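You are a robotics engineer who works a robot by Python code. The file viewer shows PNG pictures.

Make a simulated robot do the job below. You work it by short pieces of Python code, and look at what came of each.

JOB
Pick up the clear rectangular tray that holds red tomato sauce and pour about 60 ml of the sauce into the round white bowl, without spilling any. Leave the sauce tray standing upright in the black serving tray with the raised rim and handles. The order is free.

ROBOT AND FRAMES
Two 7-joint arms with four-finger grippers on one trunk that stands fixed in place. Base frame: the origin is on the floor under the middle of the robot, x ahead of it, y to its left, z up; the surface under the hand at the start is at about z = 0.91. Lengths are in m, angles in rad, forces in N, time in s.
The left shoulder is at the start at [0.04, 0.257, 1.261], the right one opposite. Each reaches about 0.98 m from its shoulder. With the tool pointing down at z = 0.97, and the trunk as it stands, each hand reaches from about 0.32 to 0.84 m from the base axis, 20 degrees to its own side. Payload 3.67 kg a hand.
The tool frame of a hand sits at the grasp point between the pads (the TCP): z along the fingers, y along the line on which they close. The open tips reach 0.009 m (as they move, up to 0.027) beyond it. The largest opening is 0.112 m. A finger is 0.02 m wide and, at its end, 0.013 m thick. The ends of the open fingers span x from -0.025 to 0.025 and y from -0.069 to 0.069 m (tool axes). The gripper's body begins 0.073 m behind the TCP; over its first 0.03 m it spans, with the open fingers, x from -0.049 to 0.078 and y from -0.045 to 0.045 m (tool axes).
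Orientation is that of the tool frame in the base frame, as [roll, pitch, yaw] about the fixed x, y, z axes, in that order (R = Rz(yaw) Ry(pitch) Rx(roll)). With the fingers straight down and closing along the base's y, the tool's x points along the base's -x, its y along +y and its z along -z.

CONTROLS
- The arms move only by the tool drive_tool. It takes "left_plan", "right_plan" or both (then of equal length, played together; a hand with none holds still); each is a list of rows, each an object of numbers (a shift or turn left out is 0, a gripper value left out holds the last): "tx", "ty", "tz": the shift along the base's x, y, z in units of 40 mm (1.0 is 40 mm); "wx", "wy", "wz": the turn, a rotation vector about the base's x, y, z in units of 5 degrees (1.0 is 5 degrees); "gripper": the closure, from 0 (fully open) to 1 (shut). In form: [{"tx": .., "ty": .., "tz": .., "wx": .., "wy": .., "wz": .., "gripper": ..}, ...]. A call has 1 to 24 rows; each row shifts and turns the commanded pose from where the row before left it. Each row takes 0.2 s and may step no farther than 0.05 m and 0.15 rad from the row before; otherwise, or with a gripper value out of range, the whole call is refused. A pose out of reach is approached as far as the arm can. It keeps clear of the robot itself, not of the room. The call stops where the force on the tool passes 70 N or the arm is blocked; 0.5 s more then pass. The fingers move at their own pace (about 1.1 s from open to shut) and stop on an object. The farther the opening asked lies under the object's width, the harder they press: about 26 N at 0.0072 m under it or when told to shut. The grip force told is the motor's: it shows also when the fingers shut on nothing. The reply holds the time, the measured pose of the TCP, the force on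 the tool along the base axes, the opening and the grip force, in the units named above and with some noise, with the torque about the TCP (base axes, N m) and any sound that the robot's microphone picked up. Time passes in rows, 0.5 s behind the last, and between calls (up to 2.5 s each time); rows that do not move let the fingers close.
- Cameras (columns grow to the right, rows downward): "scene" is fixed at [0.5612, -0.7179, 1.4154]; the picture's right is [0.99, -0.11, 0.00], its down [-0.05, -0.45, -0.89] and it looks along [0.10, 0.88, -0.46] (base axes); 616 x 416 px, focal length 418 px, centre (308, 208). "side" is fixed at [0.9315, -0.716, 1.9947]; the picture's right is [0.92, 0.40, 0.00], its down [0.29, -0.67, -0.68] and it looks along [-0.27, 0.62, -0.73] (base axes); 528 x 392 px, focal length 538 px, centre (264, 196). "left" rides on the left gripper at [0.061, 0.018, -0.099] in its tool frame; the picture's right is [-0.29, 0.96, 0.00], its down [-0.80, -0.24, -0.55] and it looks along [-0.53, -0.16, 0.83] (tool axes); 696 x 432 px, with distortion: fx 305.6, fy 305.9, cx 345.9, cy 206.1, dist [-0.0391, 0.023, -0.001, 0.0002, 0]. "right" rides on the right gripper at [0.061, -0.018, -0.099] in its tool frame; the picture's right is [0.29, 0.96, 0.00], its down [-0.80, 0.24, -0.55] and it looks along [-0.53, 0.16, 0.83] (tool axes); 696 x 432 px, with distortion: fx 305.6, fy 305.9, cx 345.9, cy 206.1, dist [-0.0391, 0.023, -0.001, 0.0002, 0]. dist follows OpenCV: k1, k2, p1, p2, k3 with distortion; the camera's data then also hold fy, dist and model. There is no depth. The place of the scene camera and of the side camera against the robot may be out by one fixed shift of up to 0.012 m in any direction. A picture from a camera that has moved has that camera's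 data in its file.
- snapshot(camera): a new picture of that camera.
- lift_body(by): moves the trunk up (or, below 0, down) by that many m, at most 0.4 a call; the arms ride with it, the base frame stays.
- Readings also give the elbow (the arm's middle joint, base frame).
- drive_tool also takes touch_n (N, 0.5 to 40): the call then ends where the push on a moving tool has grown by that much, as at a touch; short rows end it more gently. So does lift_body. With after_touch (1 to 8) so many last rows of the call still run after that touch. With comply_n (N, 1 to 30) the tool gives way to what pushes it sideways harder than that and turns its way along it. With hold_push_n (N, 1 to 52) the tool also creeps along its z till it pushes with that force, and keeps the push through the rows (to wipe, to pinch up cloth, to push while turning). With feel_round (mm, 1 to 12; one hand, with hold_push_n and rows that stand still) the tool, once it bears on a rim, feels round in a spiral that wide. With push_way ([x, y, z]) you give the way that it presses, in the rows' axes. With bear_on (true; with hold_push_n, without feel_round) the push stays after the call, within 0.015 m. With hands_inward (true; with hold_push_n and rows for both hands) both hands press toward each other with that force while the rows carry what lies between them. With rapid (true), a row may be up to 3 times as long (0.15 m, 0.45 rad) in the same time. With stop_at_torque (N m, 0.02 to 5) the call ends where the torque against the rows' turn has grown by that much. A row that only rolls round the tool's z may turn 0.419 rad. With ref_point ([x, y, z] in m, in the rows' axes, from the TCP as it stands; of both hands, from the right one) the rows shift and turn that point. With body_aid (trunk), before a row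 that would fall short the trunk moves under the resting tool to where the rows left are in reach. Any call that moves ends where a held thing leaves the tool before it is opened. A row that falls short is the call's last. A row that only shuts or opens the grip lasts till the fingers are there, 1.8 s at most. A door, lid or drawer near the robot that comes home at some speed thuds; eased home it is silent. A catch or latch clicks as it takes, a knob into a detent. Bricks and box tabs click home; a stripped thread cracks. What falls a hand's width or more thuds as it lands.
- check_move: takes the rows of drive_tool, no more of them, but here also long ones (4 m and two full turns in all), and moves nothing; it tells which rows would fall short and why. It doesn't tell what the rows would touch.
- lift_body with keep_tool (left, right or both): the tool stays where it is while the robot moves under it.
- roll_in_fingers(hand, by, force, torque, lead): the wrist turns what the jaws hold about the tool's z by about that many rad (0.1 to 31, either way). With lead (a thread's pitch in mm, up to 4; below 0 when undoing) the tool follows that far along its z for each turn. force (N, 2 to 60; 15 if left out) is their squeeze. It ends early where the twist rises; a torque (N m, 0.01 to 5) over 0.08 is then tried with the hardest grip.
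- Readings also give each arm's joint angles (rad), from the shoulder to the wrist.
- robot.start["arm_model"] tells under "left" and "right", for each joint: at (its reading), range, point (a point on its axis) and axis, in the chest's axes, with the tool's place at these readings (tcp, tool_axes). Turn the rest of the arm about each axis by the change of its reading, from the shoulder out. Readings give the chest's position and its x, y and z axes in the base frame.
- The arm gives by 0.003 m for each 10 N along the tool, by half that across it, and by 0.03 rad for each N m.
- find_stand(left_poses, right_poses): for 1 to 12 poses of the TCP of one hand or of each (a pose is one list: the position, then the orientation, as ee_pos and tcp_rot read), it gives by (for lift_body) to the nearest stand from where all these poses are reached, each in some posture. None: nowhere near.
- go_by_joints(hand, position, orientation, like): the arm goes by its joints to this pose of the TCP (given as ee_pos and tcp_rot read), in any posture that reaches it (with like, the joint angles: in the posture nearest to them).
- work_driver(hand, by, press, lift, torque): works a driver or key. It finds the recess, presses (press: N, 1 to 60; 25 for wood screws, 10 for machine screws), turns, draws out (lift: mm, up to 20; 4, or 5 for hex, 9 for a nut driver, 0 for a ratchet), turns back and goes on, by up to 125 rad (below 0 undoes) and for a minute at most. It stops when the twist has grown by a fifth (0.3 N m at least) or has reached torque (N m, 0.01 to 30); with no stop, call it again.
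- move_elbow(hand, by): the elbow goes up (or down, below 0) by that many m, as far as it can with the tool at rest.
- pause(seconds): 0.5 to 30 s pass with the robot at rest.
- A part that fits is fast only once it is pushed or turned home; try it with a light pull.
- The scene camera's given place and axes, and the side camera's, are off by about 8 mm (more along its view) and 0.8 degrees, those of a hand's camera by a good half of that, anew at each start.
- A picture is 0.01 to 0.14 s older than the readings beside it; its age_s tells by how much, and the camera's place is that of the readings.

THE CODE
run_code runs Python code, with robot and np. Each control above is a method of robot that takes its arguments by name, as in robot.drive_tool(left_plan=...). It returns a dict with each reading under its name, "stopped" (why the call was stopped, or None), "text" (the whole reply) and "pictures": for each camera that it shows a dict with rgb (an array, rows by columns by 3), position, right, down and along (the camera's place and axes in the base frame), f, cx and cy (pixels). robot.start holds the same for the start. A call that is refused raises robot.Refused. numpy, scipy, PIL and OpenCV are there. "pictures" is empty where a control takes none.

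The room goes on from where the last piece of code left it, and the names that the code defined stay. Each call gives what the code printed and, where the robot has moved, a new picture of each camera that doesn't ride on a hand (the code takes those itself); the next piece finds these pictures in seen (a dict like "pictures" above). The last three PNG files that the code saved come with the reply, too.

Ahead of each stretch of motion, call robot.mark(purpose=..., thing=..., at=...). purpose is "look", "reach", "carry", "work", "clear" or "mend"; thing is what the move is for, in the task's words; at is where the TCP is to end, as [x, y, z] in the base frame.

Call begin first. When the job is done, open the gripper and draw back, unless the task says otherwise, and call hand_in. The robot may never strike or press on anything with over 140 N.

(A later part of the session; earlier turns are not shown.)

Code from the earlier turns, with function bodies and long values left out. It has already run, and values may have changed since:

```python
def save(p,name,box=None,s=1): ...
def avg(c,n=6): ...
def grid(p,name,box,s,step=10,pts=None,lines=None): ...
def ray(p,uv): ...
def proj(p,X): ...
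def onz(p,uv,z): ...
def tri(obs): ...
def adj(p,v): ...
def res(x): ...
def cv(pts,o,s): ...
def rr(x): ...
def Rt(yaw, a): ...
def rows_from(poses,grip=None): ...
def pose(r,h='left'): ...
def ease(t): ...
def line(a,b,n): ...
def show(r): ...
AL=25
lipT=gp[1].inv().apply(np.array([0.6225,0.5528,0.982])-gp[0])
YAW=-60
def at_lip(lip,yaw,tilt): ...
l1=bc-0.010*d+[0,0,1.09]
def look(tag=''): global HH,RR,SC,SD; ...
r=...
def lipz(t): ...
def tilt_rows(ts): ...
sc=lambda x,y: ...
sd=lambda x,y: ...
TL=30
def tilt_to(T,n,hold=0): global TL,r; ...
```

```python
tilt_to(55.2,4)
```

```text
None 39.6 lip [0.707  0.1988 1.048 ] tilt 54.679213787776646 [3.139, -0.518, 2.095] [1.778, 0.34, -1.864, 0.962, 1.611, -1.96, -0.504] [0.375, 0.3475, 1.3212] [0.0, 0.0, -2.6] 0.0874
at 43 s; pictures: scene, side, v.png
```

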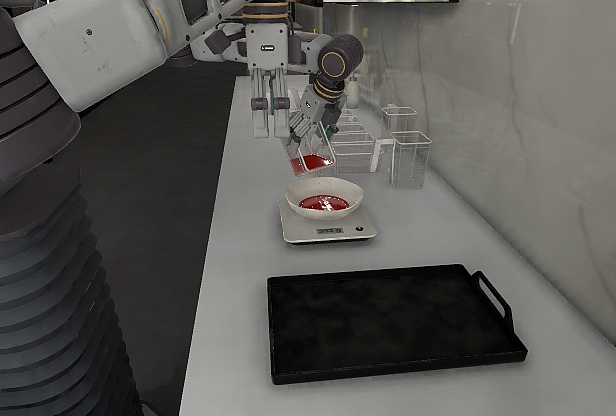

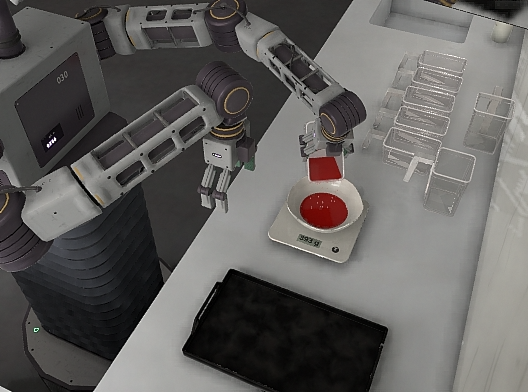

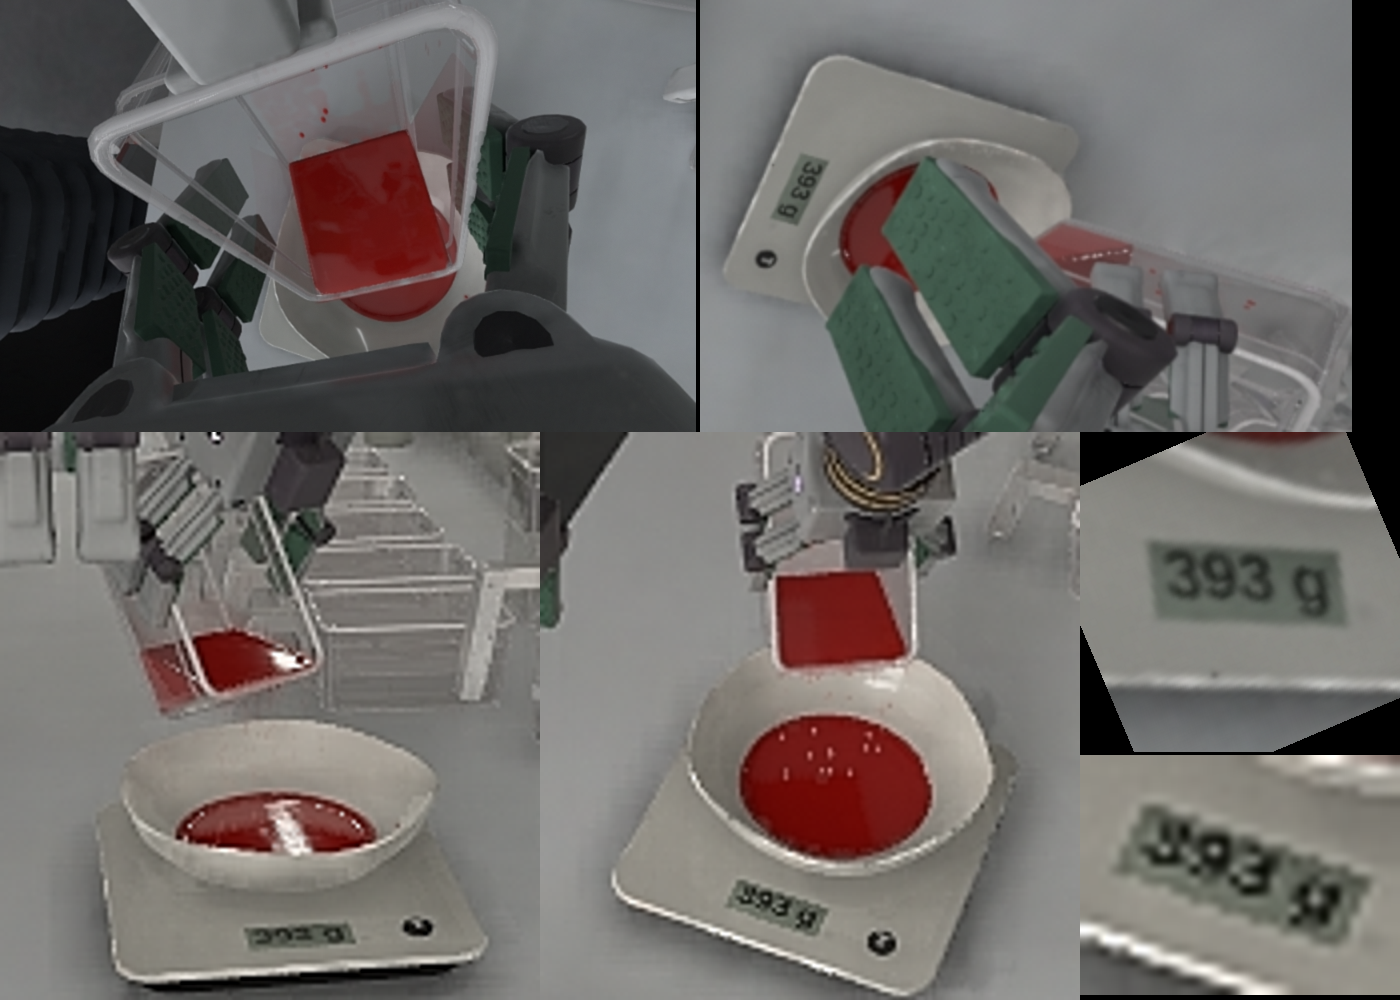

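```python
def lz(t): return lipz(t) if t>=30 else l1-[0,0,0.032*(t/30)**2]
lev=at_lip(l1,YAW,0)
PL=np.array([.725,-.175,1.06]);RP=Rt(-20,AL)
r0=pose(r,'right')
for p,yw,a in[((.40,-.45,1.20),-35,20),((.38,-.42,1.20),-25,25),((.42,-.48,1.22),-35,20)]:
    r1=(np.array(p),Rt(yw,a))
    print(p,robot.check_move(left_plan=rows_from([at_lip(lz(TL),YAW,TL),at_lip(lz(30),YAW,30),lev,(PL,RP),(PL-[0,0,.09],RP)]),right_plan=rows_from([r0,r0,r1,r1,r1]))['text'])
```

```text
(0.4, -0.45, 1.2) every row is in reach
(0.38, -0.42, 1.2) every row is in reach
(0.42, -0.48, 1.22) every row is in reach
at 43 s; pictures: scene, side
```

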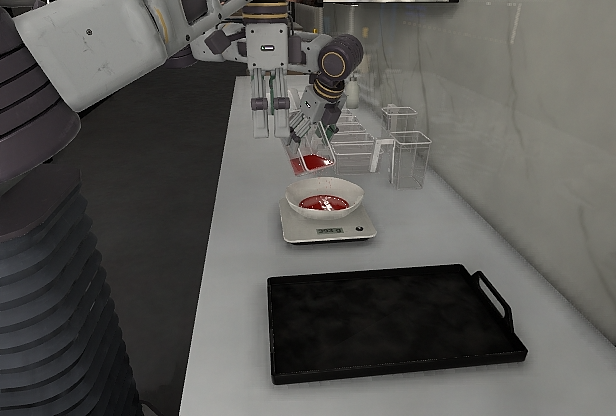

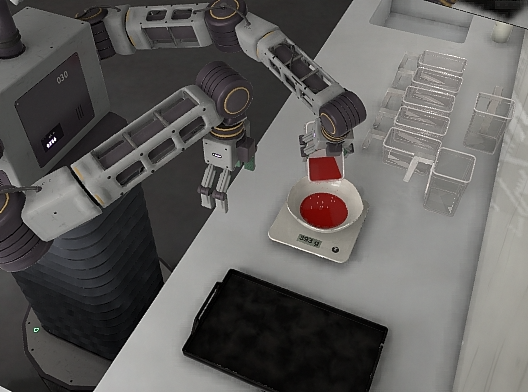

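```python
r1=(np.array([.38,-.42,1.20]),Rt(-25,25))
n=19
lp=[at_lip(lz(t),YAW,t) for t in TL*(1-ease(np.linspace(0,1,n+1)))]
rp=[r0]*4+line(r0,r1,n-4)
robot.mark(purpose='work',thing='end the pour: tip the sauce tray back upright over the bowl',at=lev[0].tolist())
r=robot.drive_tool(left_plan=rows_from(lp,0.36),right_plan=rows_from(rp));show(r);look()
```

```text
{'stopped': None, 'time_s': 47.6, 'left_ee_pos': [0.667, 0.268, 1.0786], 'left_tcp_rot': [-3.137, 0.44, 2.098], 'left_ft_force': [-0.2, 0.0, -1.9], 'left_wrist_torque': [0.0, 0.01, -0.01], 'left_grip_width': 0.0874, 'left_gripper_force': 25.4, 'left_joint angles': [1.621, 0.993, -1.59, 1.546, 1.815, -1.206, -0.527], 'left_elbow': [0.2579, 0.5352, 1.271], 'right_ee_pos': [0.3783, -0.4208, 1.2013], 'right_tcp_rot': [3.137, 0.44, 2.707], 'right_ft_force': [0.1, -0.6, 0.6], 'right_wrist_torque': [0.0, -0.02, 0.01], 'right_grip_width': 0.1118, 'right_gripper_force': 0.1, 'right_joint angles': [1.902, 1.801, -1.395, 2.471, -1.618, 1.73, -2.086], 'right_elbow': [-0.0114, -0.608, 1.2526], "left joints allow a turn about the tool's z of": [2.443, -3.491], "right joints allow a turn about the tool's z of": [5.061, -0.873], 'trunk travel left (down, up)': [-0.382, 0.132], 'chest position': [0.0049, -0.0012, 1.2603]}
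at 48 s; pictures: scene, side, v.png
```

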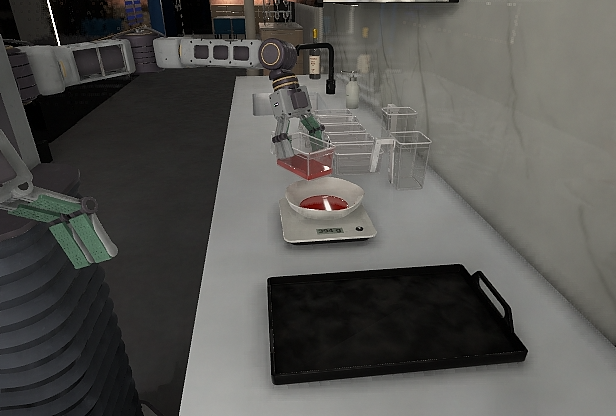

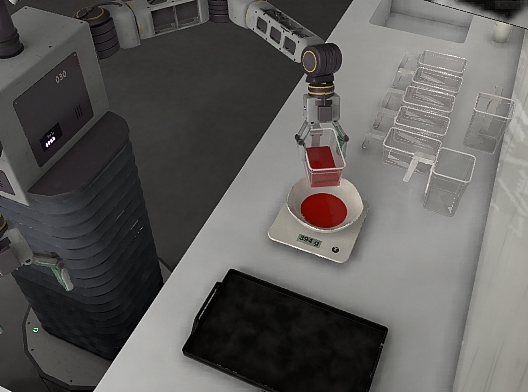

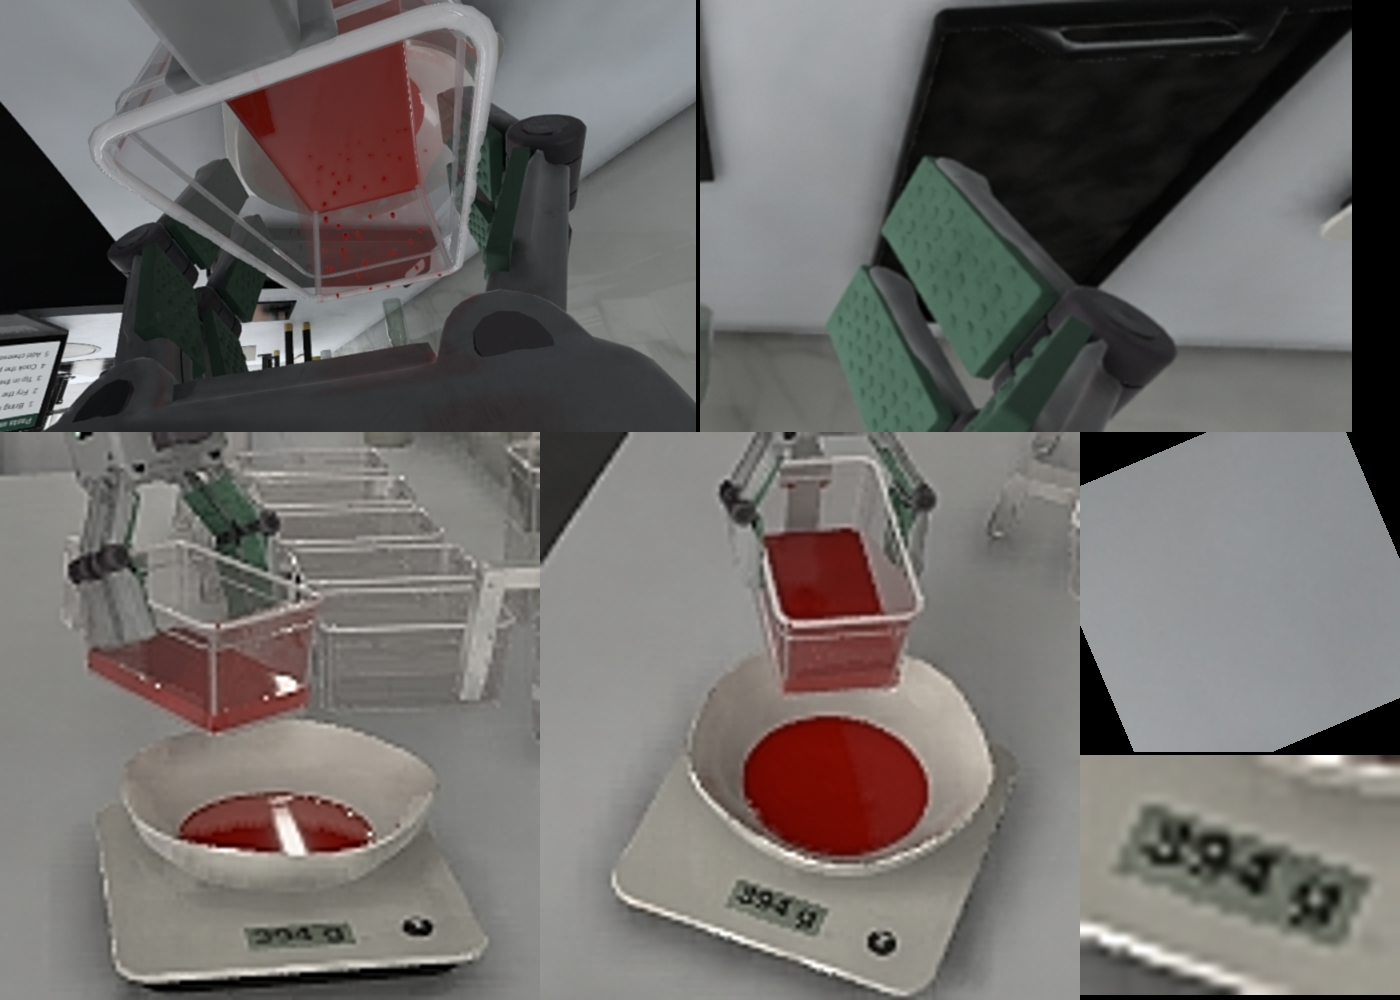

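```python
PL=np.array([.73,-.18,0.995])
n=20;path=[]
for i in range(n+1):
    s=ease(i/17);t=ease((i-11)/9)
    p=lev[0]+(PL-lev[0])*[s,s,t];path.append((p,Rt(YAW+(-20-YAW)*s,AL)))
rows=rows_from(path,0.36)
ck=robot.check_move(left_plan=rows+[{'tz':-0.7}])['text'];print(ck)
if 'short' not in ck:
    robot.mark(purpose='carry',thing='sauce tray to the black serving tray',at=[.73,-.18,.975])
    r=robot.drive_tool(left_plan=rows);show(r)
    grid(avg('left',2),'l.png',(0,0,696,432),1.5,step=40)
```

```text
every row is in reach
{'stopped': None, 'time_s': 52.1, 'left_ee_pos': [0.7308, -0.1798, 0.995], 'left_tcp_rot': [3.137, 0.441, 2.791], 'left_ft_force': [0.0, -0.1, -3.2], 'left_wrist_torque': [-0.04, -0.02, 0.02], 'left_grip_width': 0.0874, 'left_gripper_force': 25.0, 'left_joint angles': [1.566, -0.199, -1.784, 0.759, 1.436, -1.065, 0.691], 'left_elbow': [0.3781, 0.1565, 1.2518], 'right_ee_pos': [0.3769, -0.4217, 1.202], 'right_tcp_rot': [3.134, 0.438, 2.708], 'right_ft_force': [0.9, -0.4, 0.5], 'right_wrist_torque': [0.0, -0.01, 0.02], 'right_grip_width': 0.1118, 'right_gripper_force': 0.0, 'right_joint angles': [1.944, 1.794, -1.429, 2.473, -1.62, 1.742, -2.079], 'right_elbow': [-0.0045, -0.6071, 1.2501], "left joints allow a turn about the tool's z of": [3.665, -2.269], 'trunk travel left (down, up)': [-0.382, 0.132], 'chest position': [0.0059, -0.0035, 1.2607]}
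at 52 s; pictures: scene, side, l.png
```

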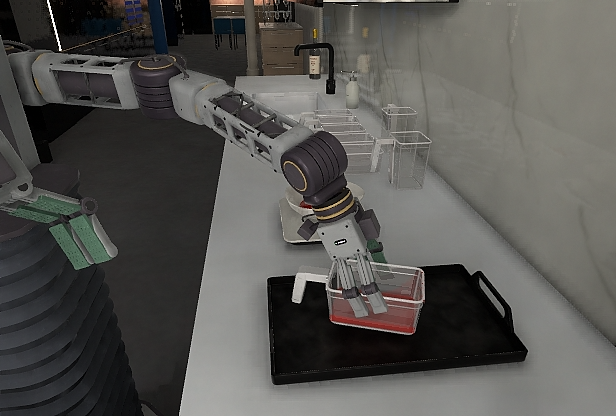

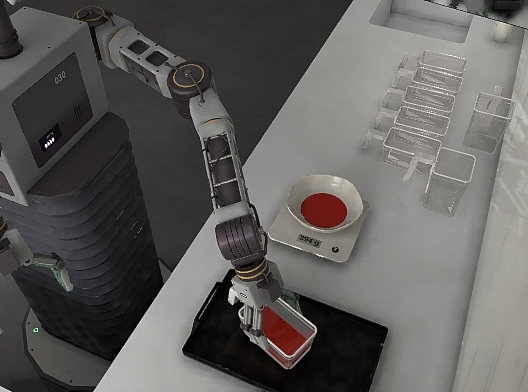

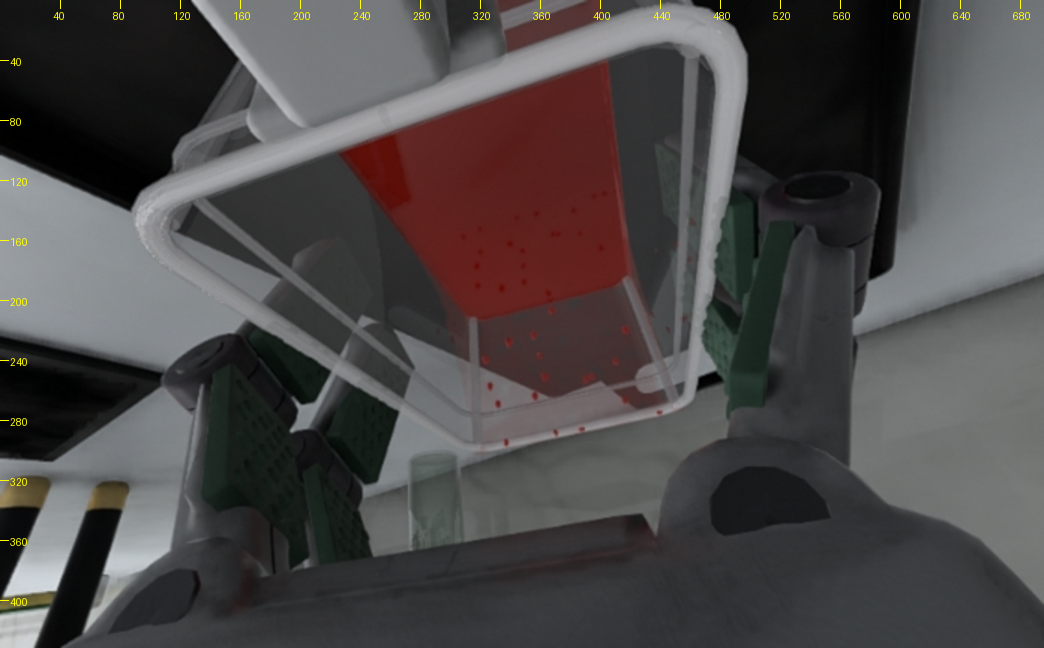

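```python
robot.mark(purpose='carry',thing='sauce tray into the black serving tray',at=[.73,-.18,.974])
r=robot.drive_tool(left_plan=[{'tz':-0.1}]*3+[{'tz':-0.05}]*8,touch_n=3);show(r);print(r['text'][:300])
```

```text
{'stopped': "stopped in row 8 (left hand): the force on the tool changed by as much as was asked; the commanded pose now lies on the row's line, as far along as the tool got", 'time_s': 54.3, 'left_ee_pos': [0.7302, -0.1803, 0.9764], 'left_tcp_rot': [-3.14, 0.439, 2.792], 'left_ft_force': [-0.1, -0.6, -2.1], 'left_wrist_torque': [0.01, -0.01, 0.01], 'left_grip_width': 0.0874, 'left_gripper_force': 25.2, 'left_joint angles': [1.534, -0.202, -1.784, 0.745, 1.419, -1.045, 0.689], 'left_elbow': [0.3779, 0.1571, 1.2419], 'right_ee_pos': [0.3771, -0.4217, 1.2019], 'right_tcp_rot': [3.134, 0.438, 2.708], 'right_ft_force': [-0.4, -0.5, -0.6], 'right_wrist_torque': [0.03, 0.0, -0.02], 'right_grip_width': 0.1118, 'right_gripper_force': 0.1, 'right_joint angles': [1.944, 1.794, -1.428, 2.473, -1.62, 1.742, -2.079], 'right_elbow': [-0.0045, -0.6071, 1.2501], "left joints allow a turn about the tool's z of": [3.665, -2.269], 'trunk travel left (down, up)': [-0.382, 0.132], 'chest position': [0.0062, -0.0034, 1.2604], 'stopped in row 8 (left hand)': "the force on the tool changed by as much as was asked; the commanded pose now lies on the row's line, as far along as the tool got"}
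time_s: 54.3
left_ee_pos: [0.7302, -0.1803, 0.9764]
left_tcp_rot: [-3.14, 0.439, 2.792]
left_ft_force: [-0.1, -0.6, -2.1]
left_wrist_torque: [0.01, -0.01, 0.01]
left_grip_width: 0.0874
left_gripper_force: 25.2
left_joint angles: [1.534, -0.202, -1.784, 0.745, 1.419, -1.045, 0.689]
left_elbow: [0.377
at 54 s; pictures: scene, side
```

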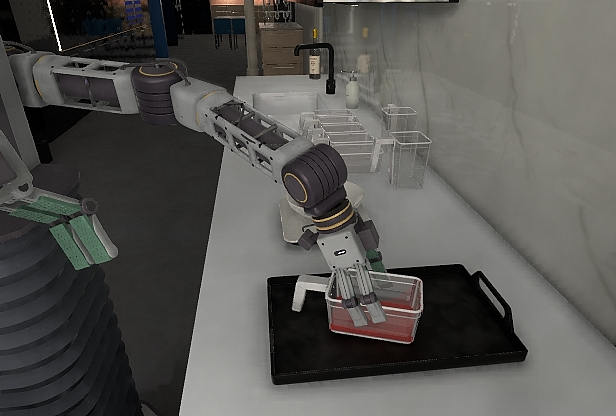

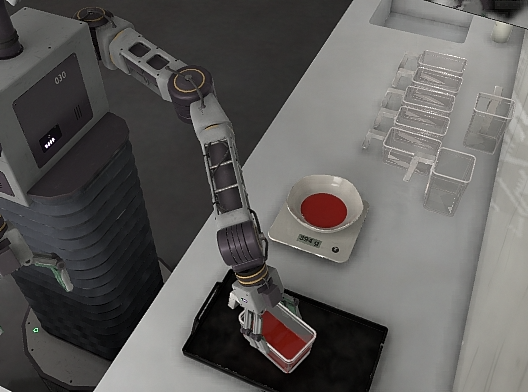

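```python
r=robot.drive_tool(left_plan=[{'tz':-0.025},{'tz':0},{'tz':0},{'tz':0}]);show(r)
```

```text
{'stopped': None, 'time_s': 55.1, 'left_ee_pos': [0.73, -0.1805, 0.9761], 'left_tcp_rot': [3.14, 0.439, 2.791], 'left_ft_force': [2.0, -0.3, 2.3], 'left_mean force': [0.78, -0.03, 1.12], 'left_wrist_torque': [0.12, 0.14, -0.01], 'left_grip_width': 0.0874, 'left_gripper_force': 25.6, 'left_joint angles': [1.532, -0.206, -1.784, 0.738, 1.419, -1.047, 0.686], 'left_elbow': [0.3778, 0.1522, 1.2399], 'right_ee_pos': [0.3767, -0.4217, 1.2021], 'right_tcp_rot': [3.134, 0.438, 2.708], 'right_ft_force': [-0.4, -1.0, 0.9], 'right_mean force': [-0.01, -0.17, -0.28], 'right_wrist_torque': [0.01, -0.02, 0.0], 'right_grip_width': 0.1118, 'right_gripper_force': 0.1, 'right_joint angles': [1.944, 1.794, -1.428, 2.473, -1.62, 1.742, -2.079], 'right_elbow': [-0.0045, -0.6071, 1.2501], "left joints allow a turn about the tool's z of": [3.665, -2.269], 'trunk travel left (down, up)': [-0.382, 0.132], 'chest position': [0.0057, -0.0033, 1.2604]}
at 55 s; pictures: scene, side
```

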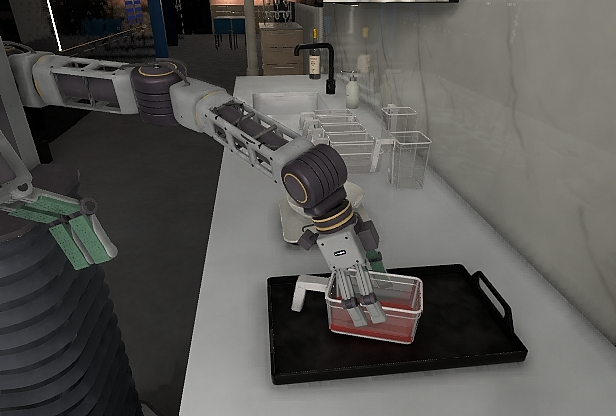

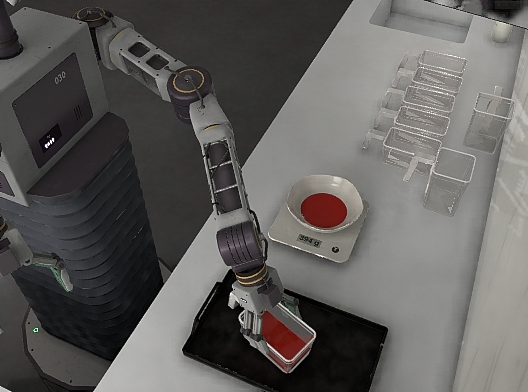

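```python
cur=pose(r);end=(cur[0]-0.17*cur[1].as_matrix()[:,2],cur[1])
rows=[{'gripper':g} for g in(0.22,0.1,0,0)]+rows_from(line(cur,end,9),0.0)
ck=robot.check_move(left_plan=rows)['text'];print(ck)
if 'short' not in ck:
    robot.mark(purpose='clear',thing='sauce tray',at=end[0].tolist())
    r=robot.drive_tool(left_plan=rows);show(r)
    grid(avg('side',4),'r.png',(170,150,410,392),4.5,step=20)
    grid(avg('scene',4),'s.png',(230,150,540,400),3.5,step=20)
    grid(avg('left',2),'l.png',(0,0,696,432),1.5,step=40)
```

```text
every row is in reach
{'stopped': None, 'time_s': 59.5, 'left_ee_pos': [0.6629, -0.1553, 1.1295], 'left_tcp_rot': [3.136, 0.436, 2.79], 'left_ft_force': [0.4, -0.7, 0.1], 'left_wrist_torque': [0.02, 0.01, 0.01], 'left_grip_width': 0.112, 'left_gripper_force': 0.1, 'left_joint angles': [1.789, 0.031, -1.682, 1.216, 1.475, -1.258, 0.878], 'left_elbow': [0.3824, 0.2386, 1.3338], 'right_ee_pos': [0.3768, -0.4216, 1.2021], 'right_tcp_rot': [3.134, 0.438, 2.708], 'right_ft_force': [-0.2, -0.1, 0.1], 'right_wrist_torque': [0.04, 0.01, -0.01], 'right_grip_width': 0.1118, 'right_gripper_force': 0.1, 'right_joint angles': [1.943, 1.794, -1.428, 2.471, -1.62, 1.74, -2.08], 'right_elbow': [-0.0045, -0.6071, 1.2501], "left joints allow a turn about the tool's z of": [3.84, -2.094], 'trunk travel left (down, up)': [-0.382, 0.132], 'chest position': [0.0062, -0.0027, 1.2605]}
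at 60 s; pictures: scene, side, r.png, s.png, l.png
```

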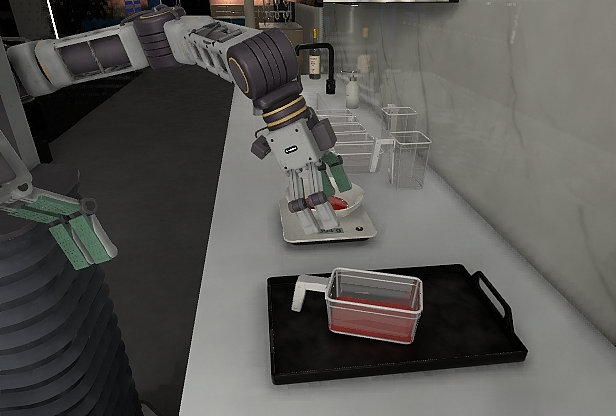

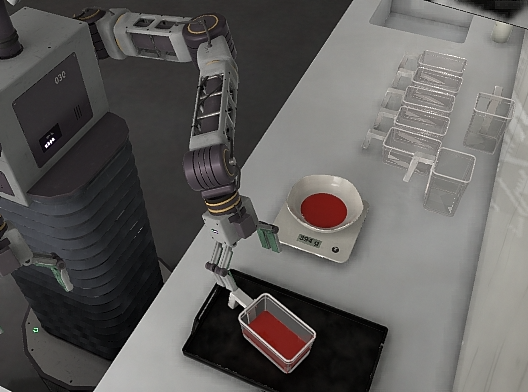

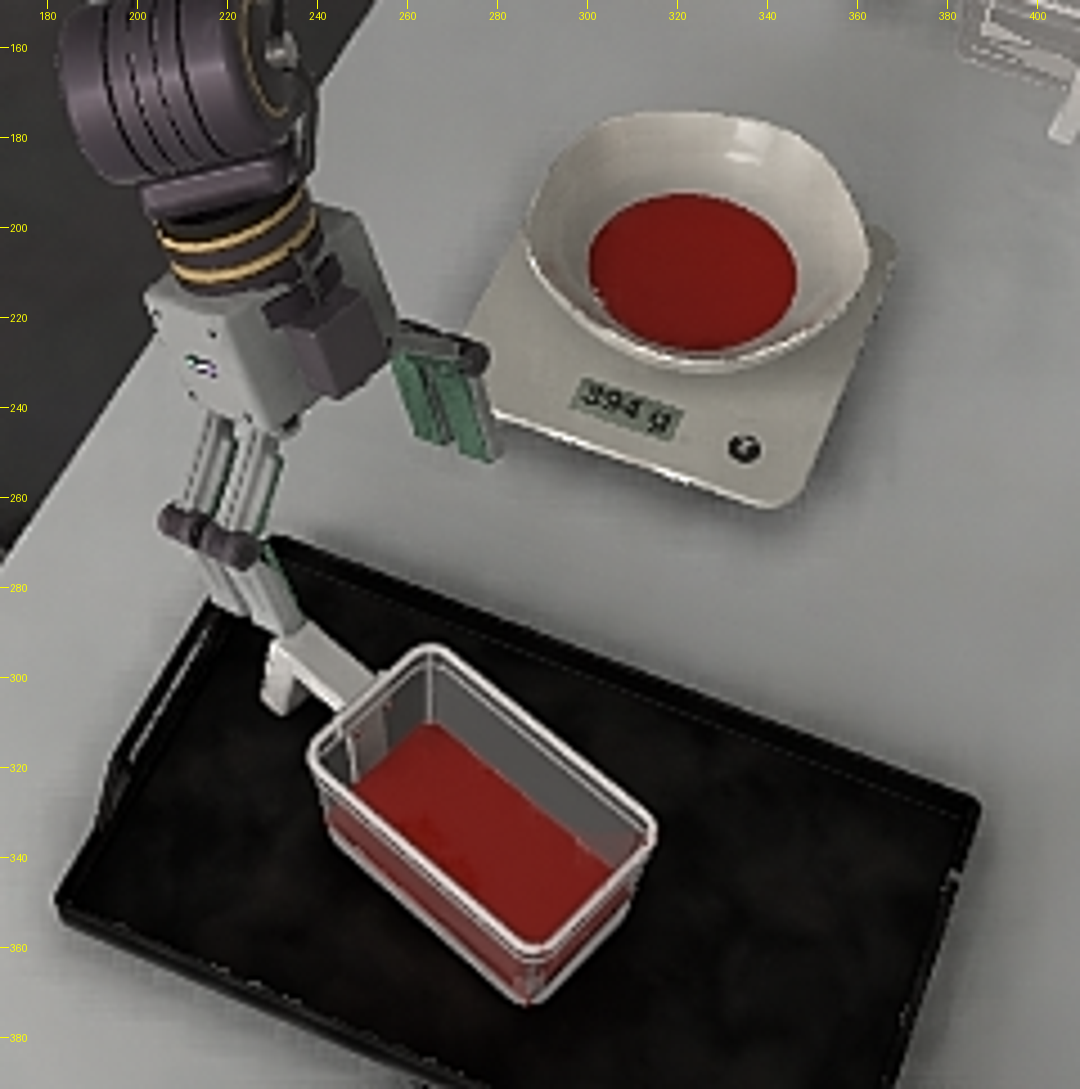

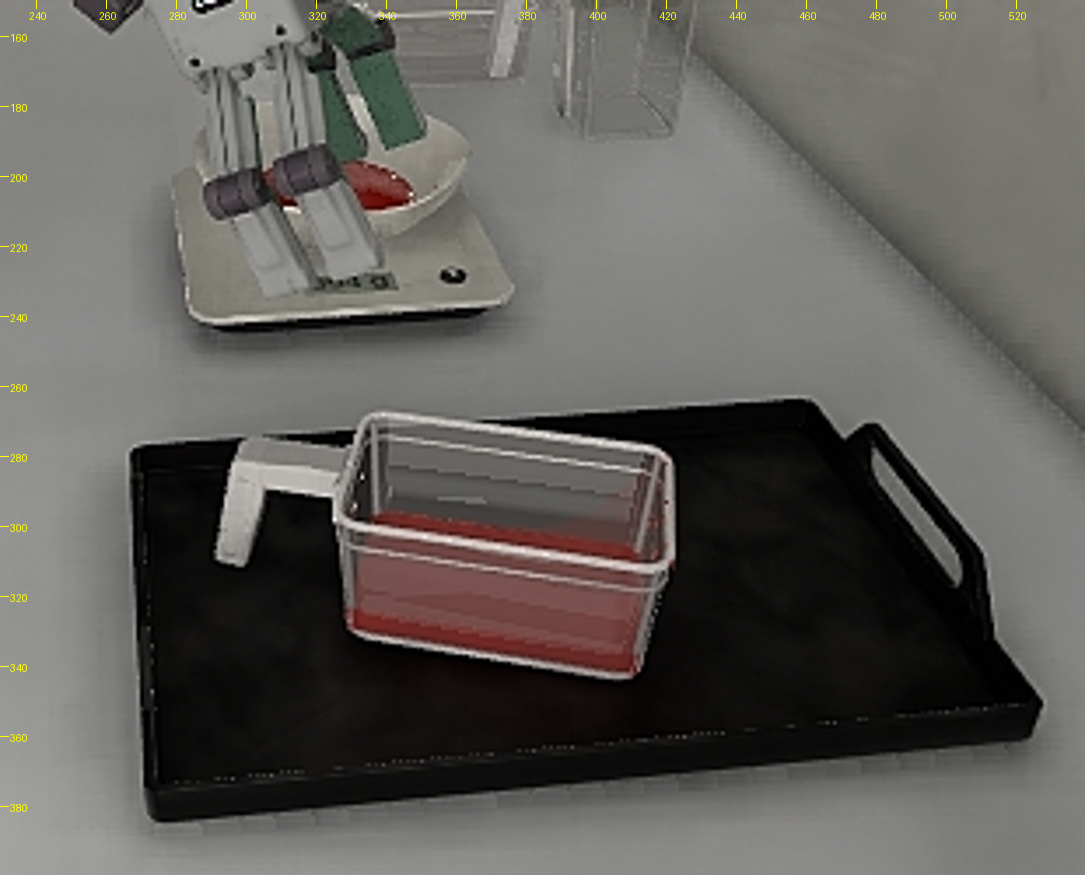

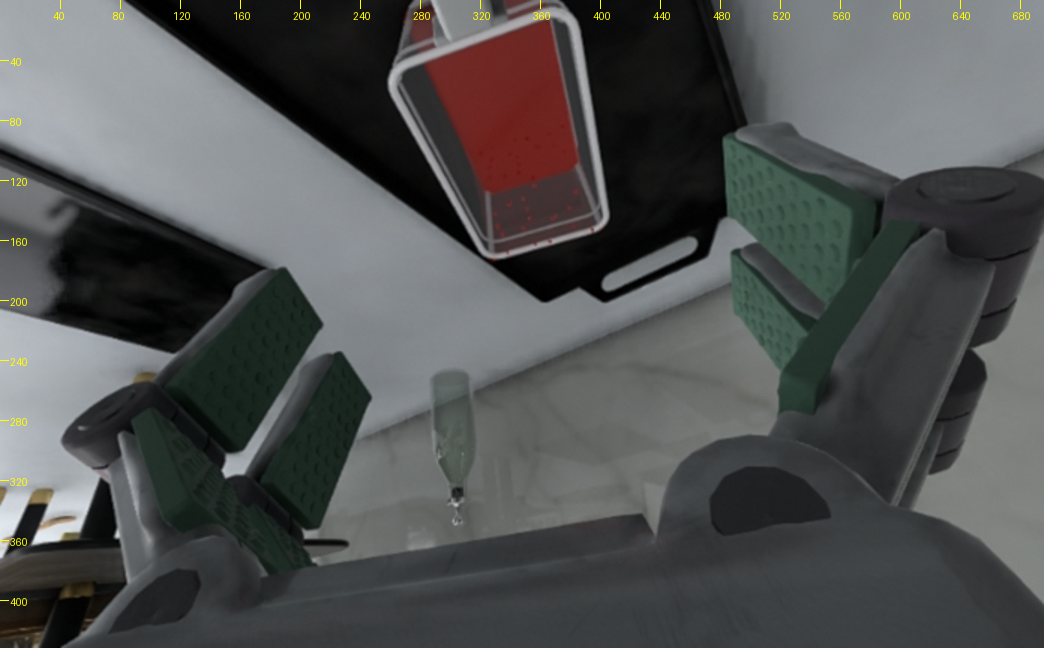

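Request:
hand_in()

```text
Handed in.
```

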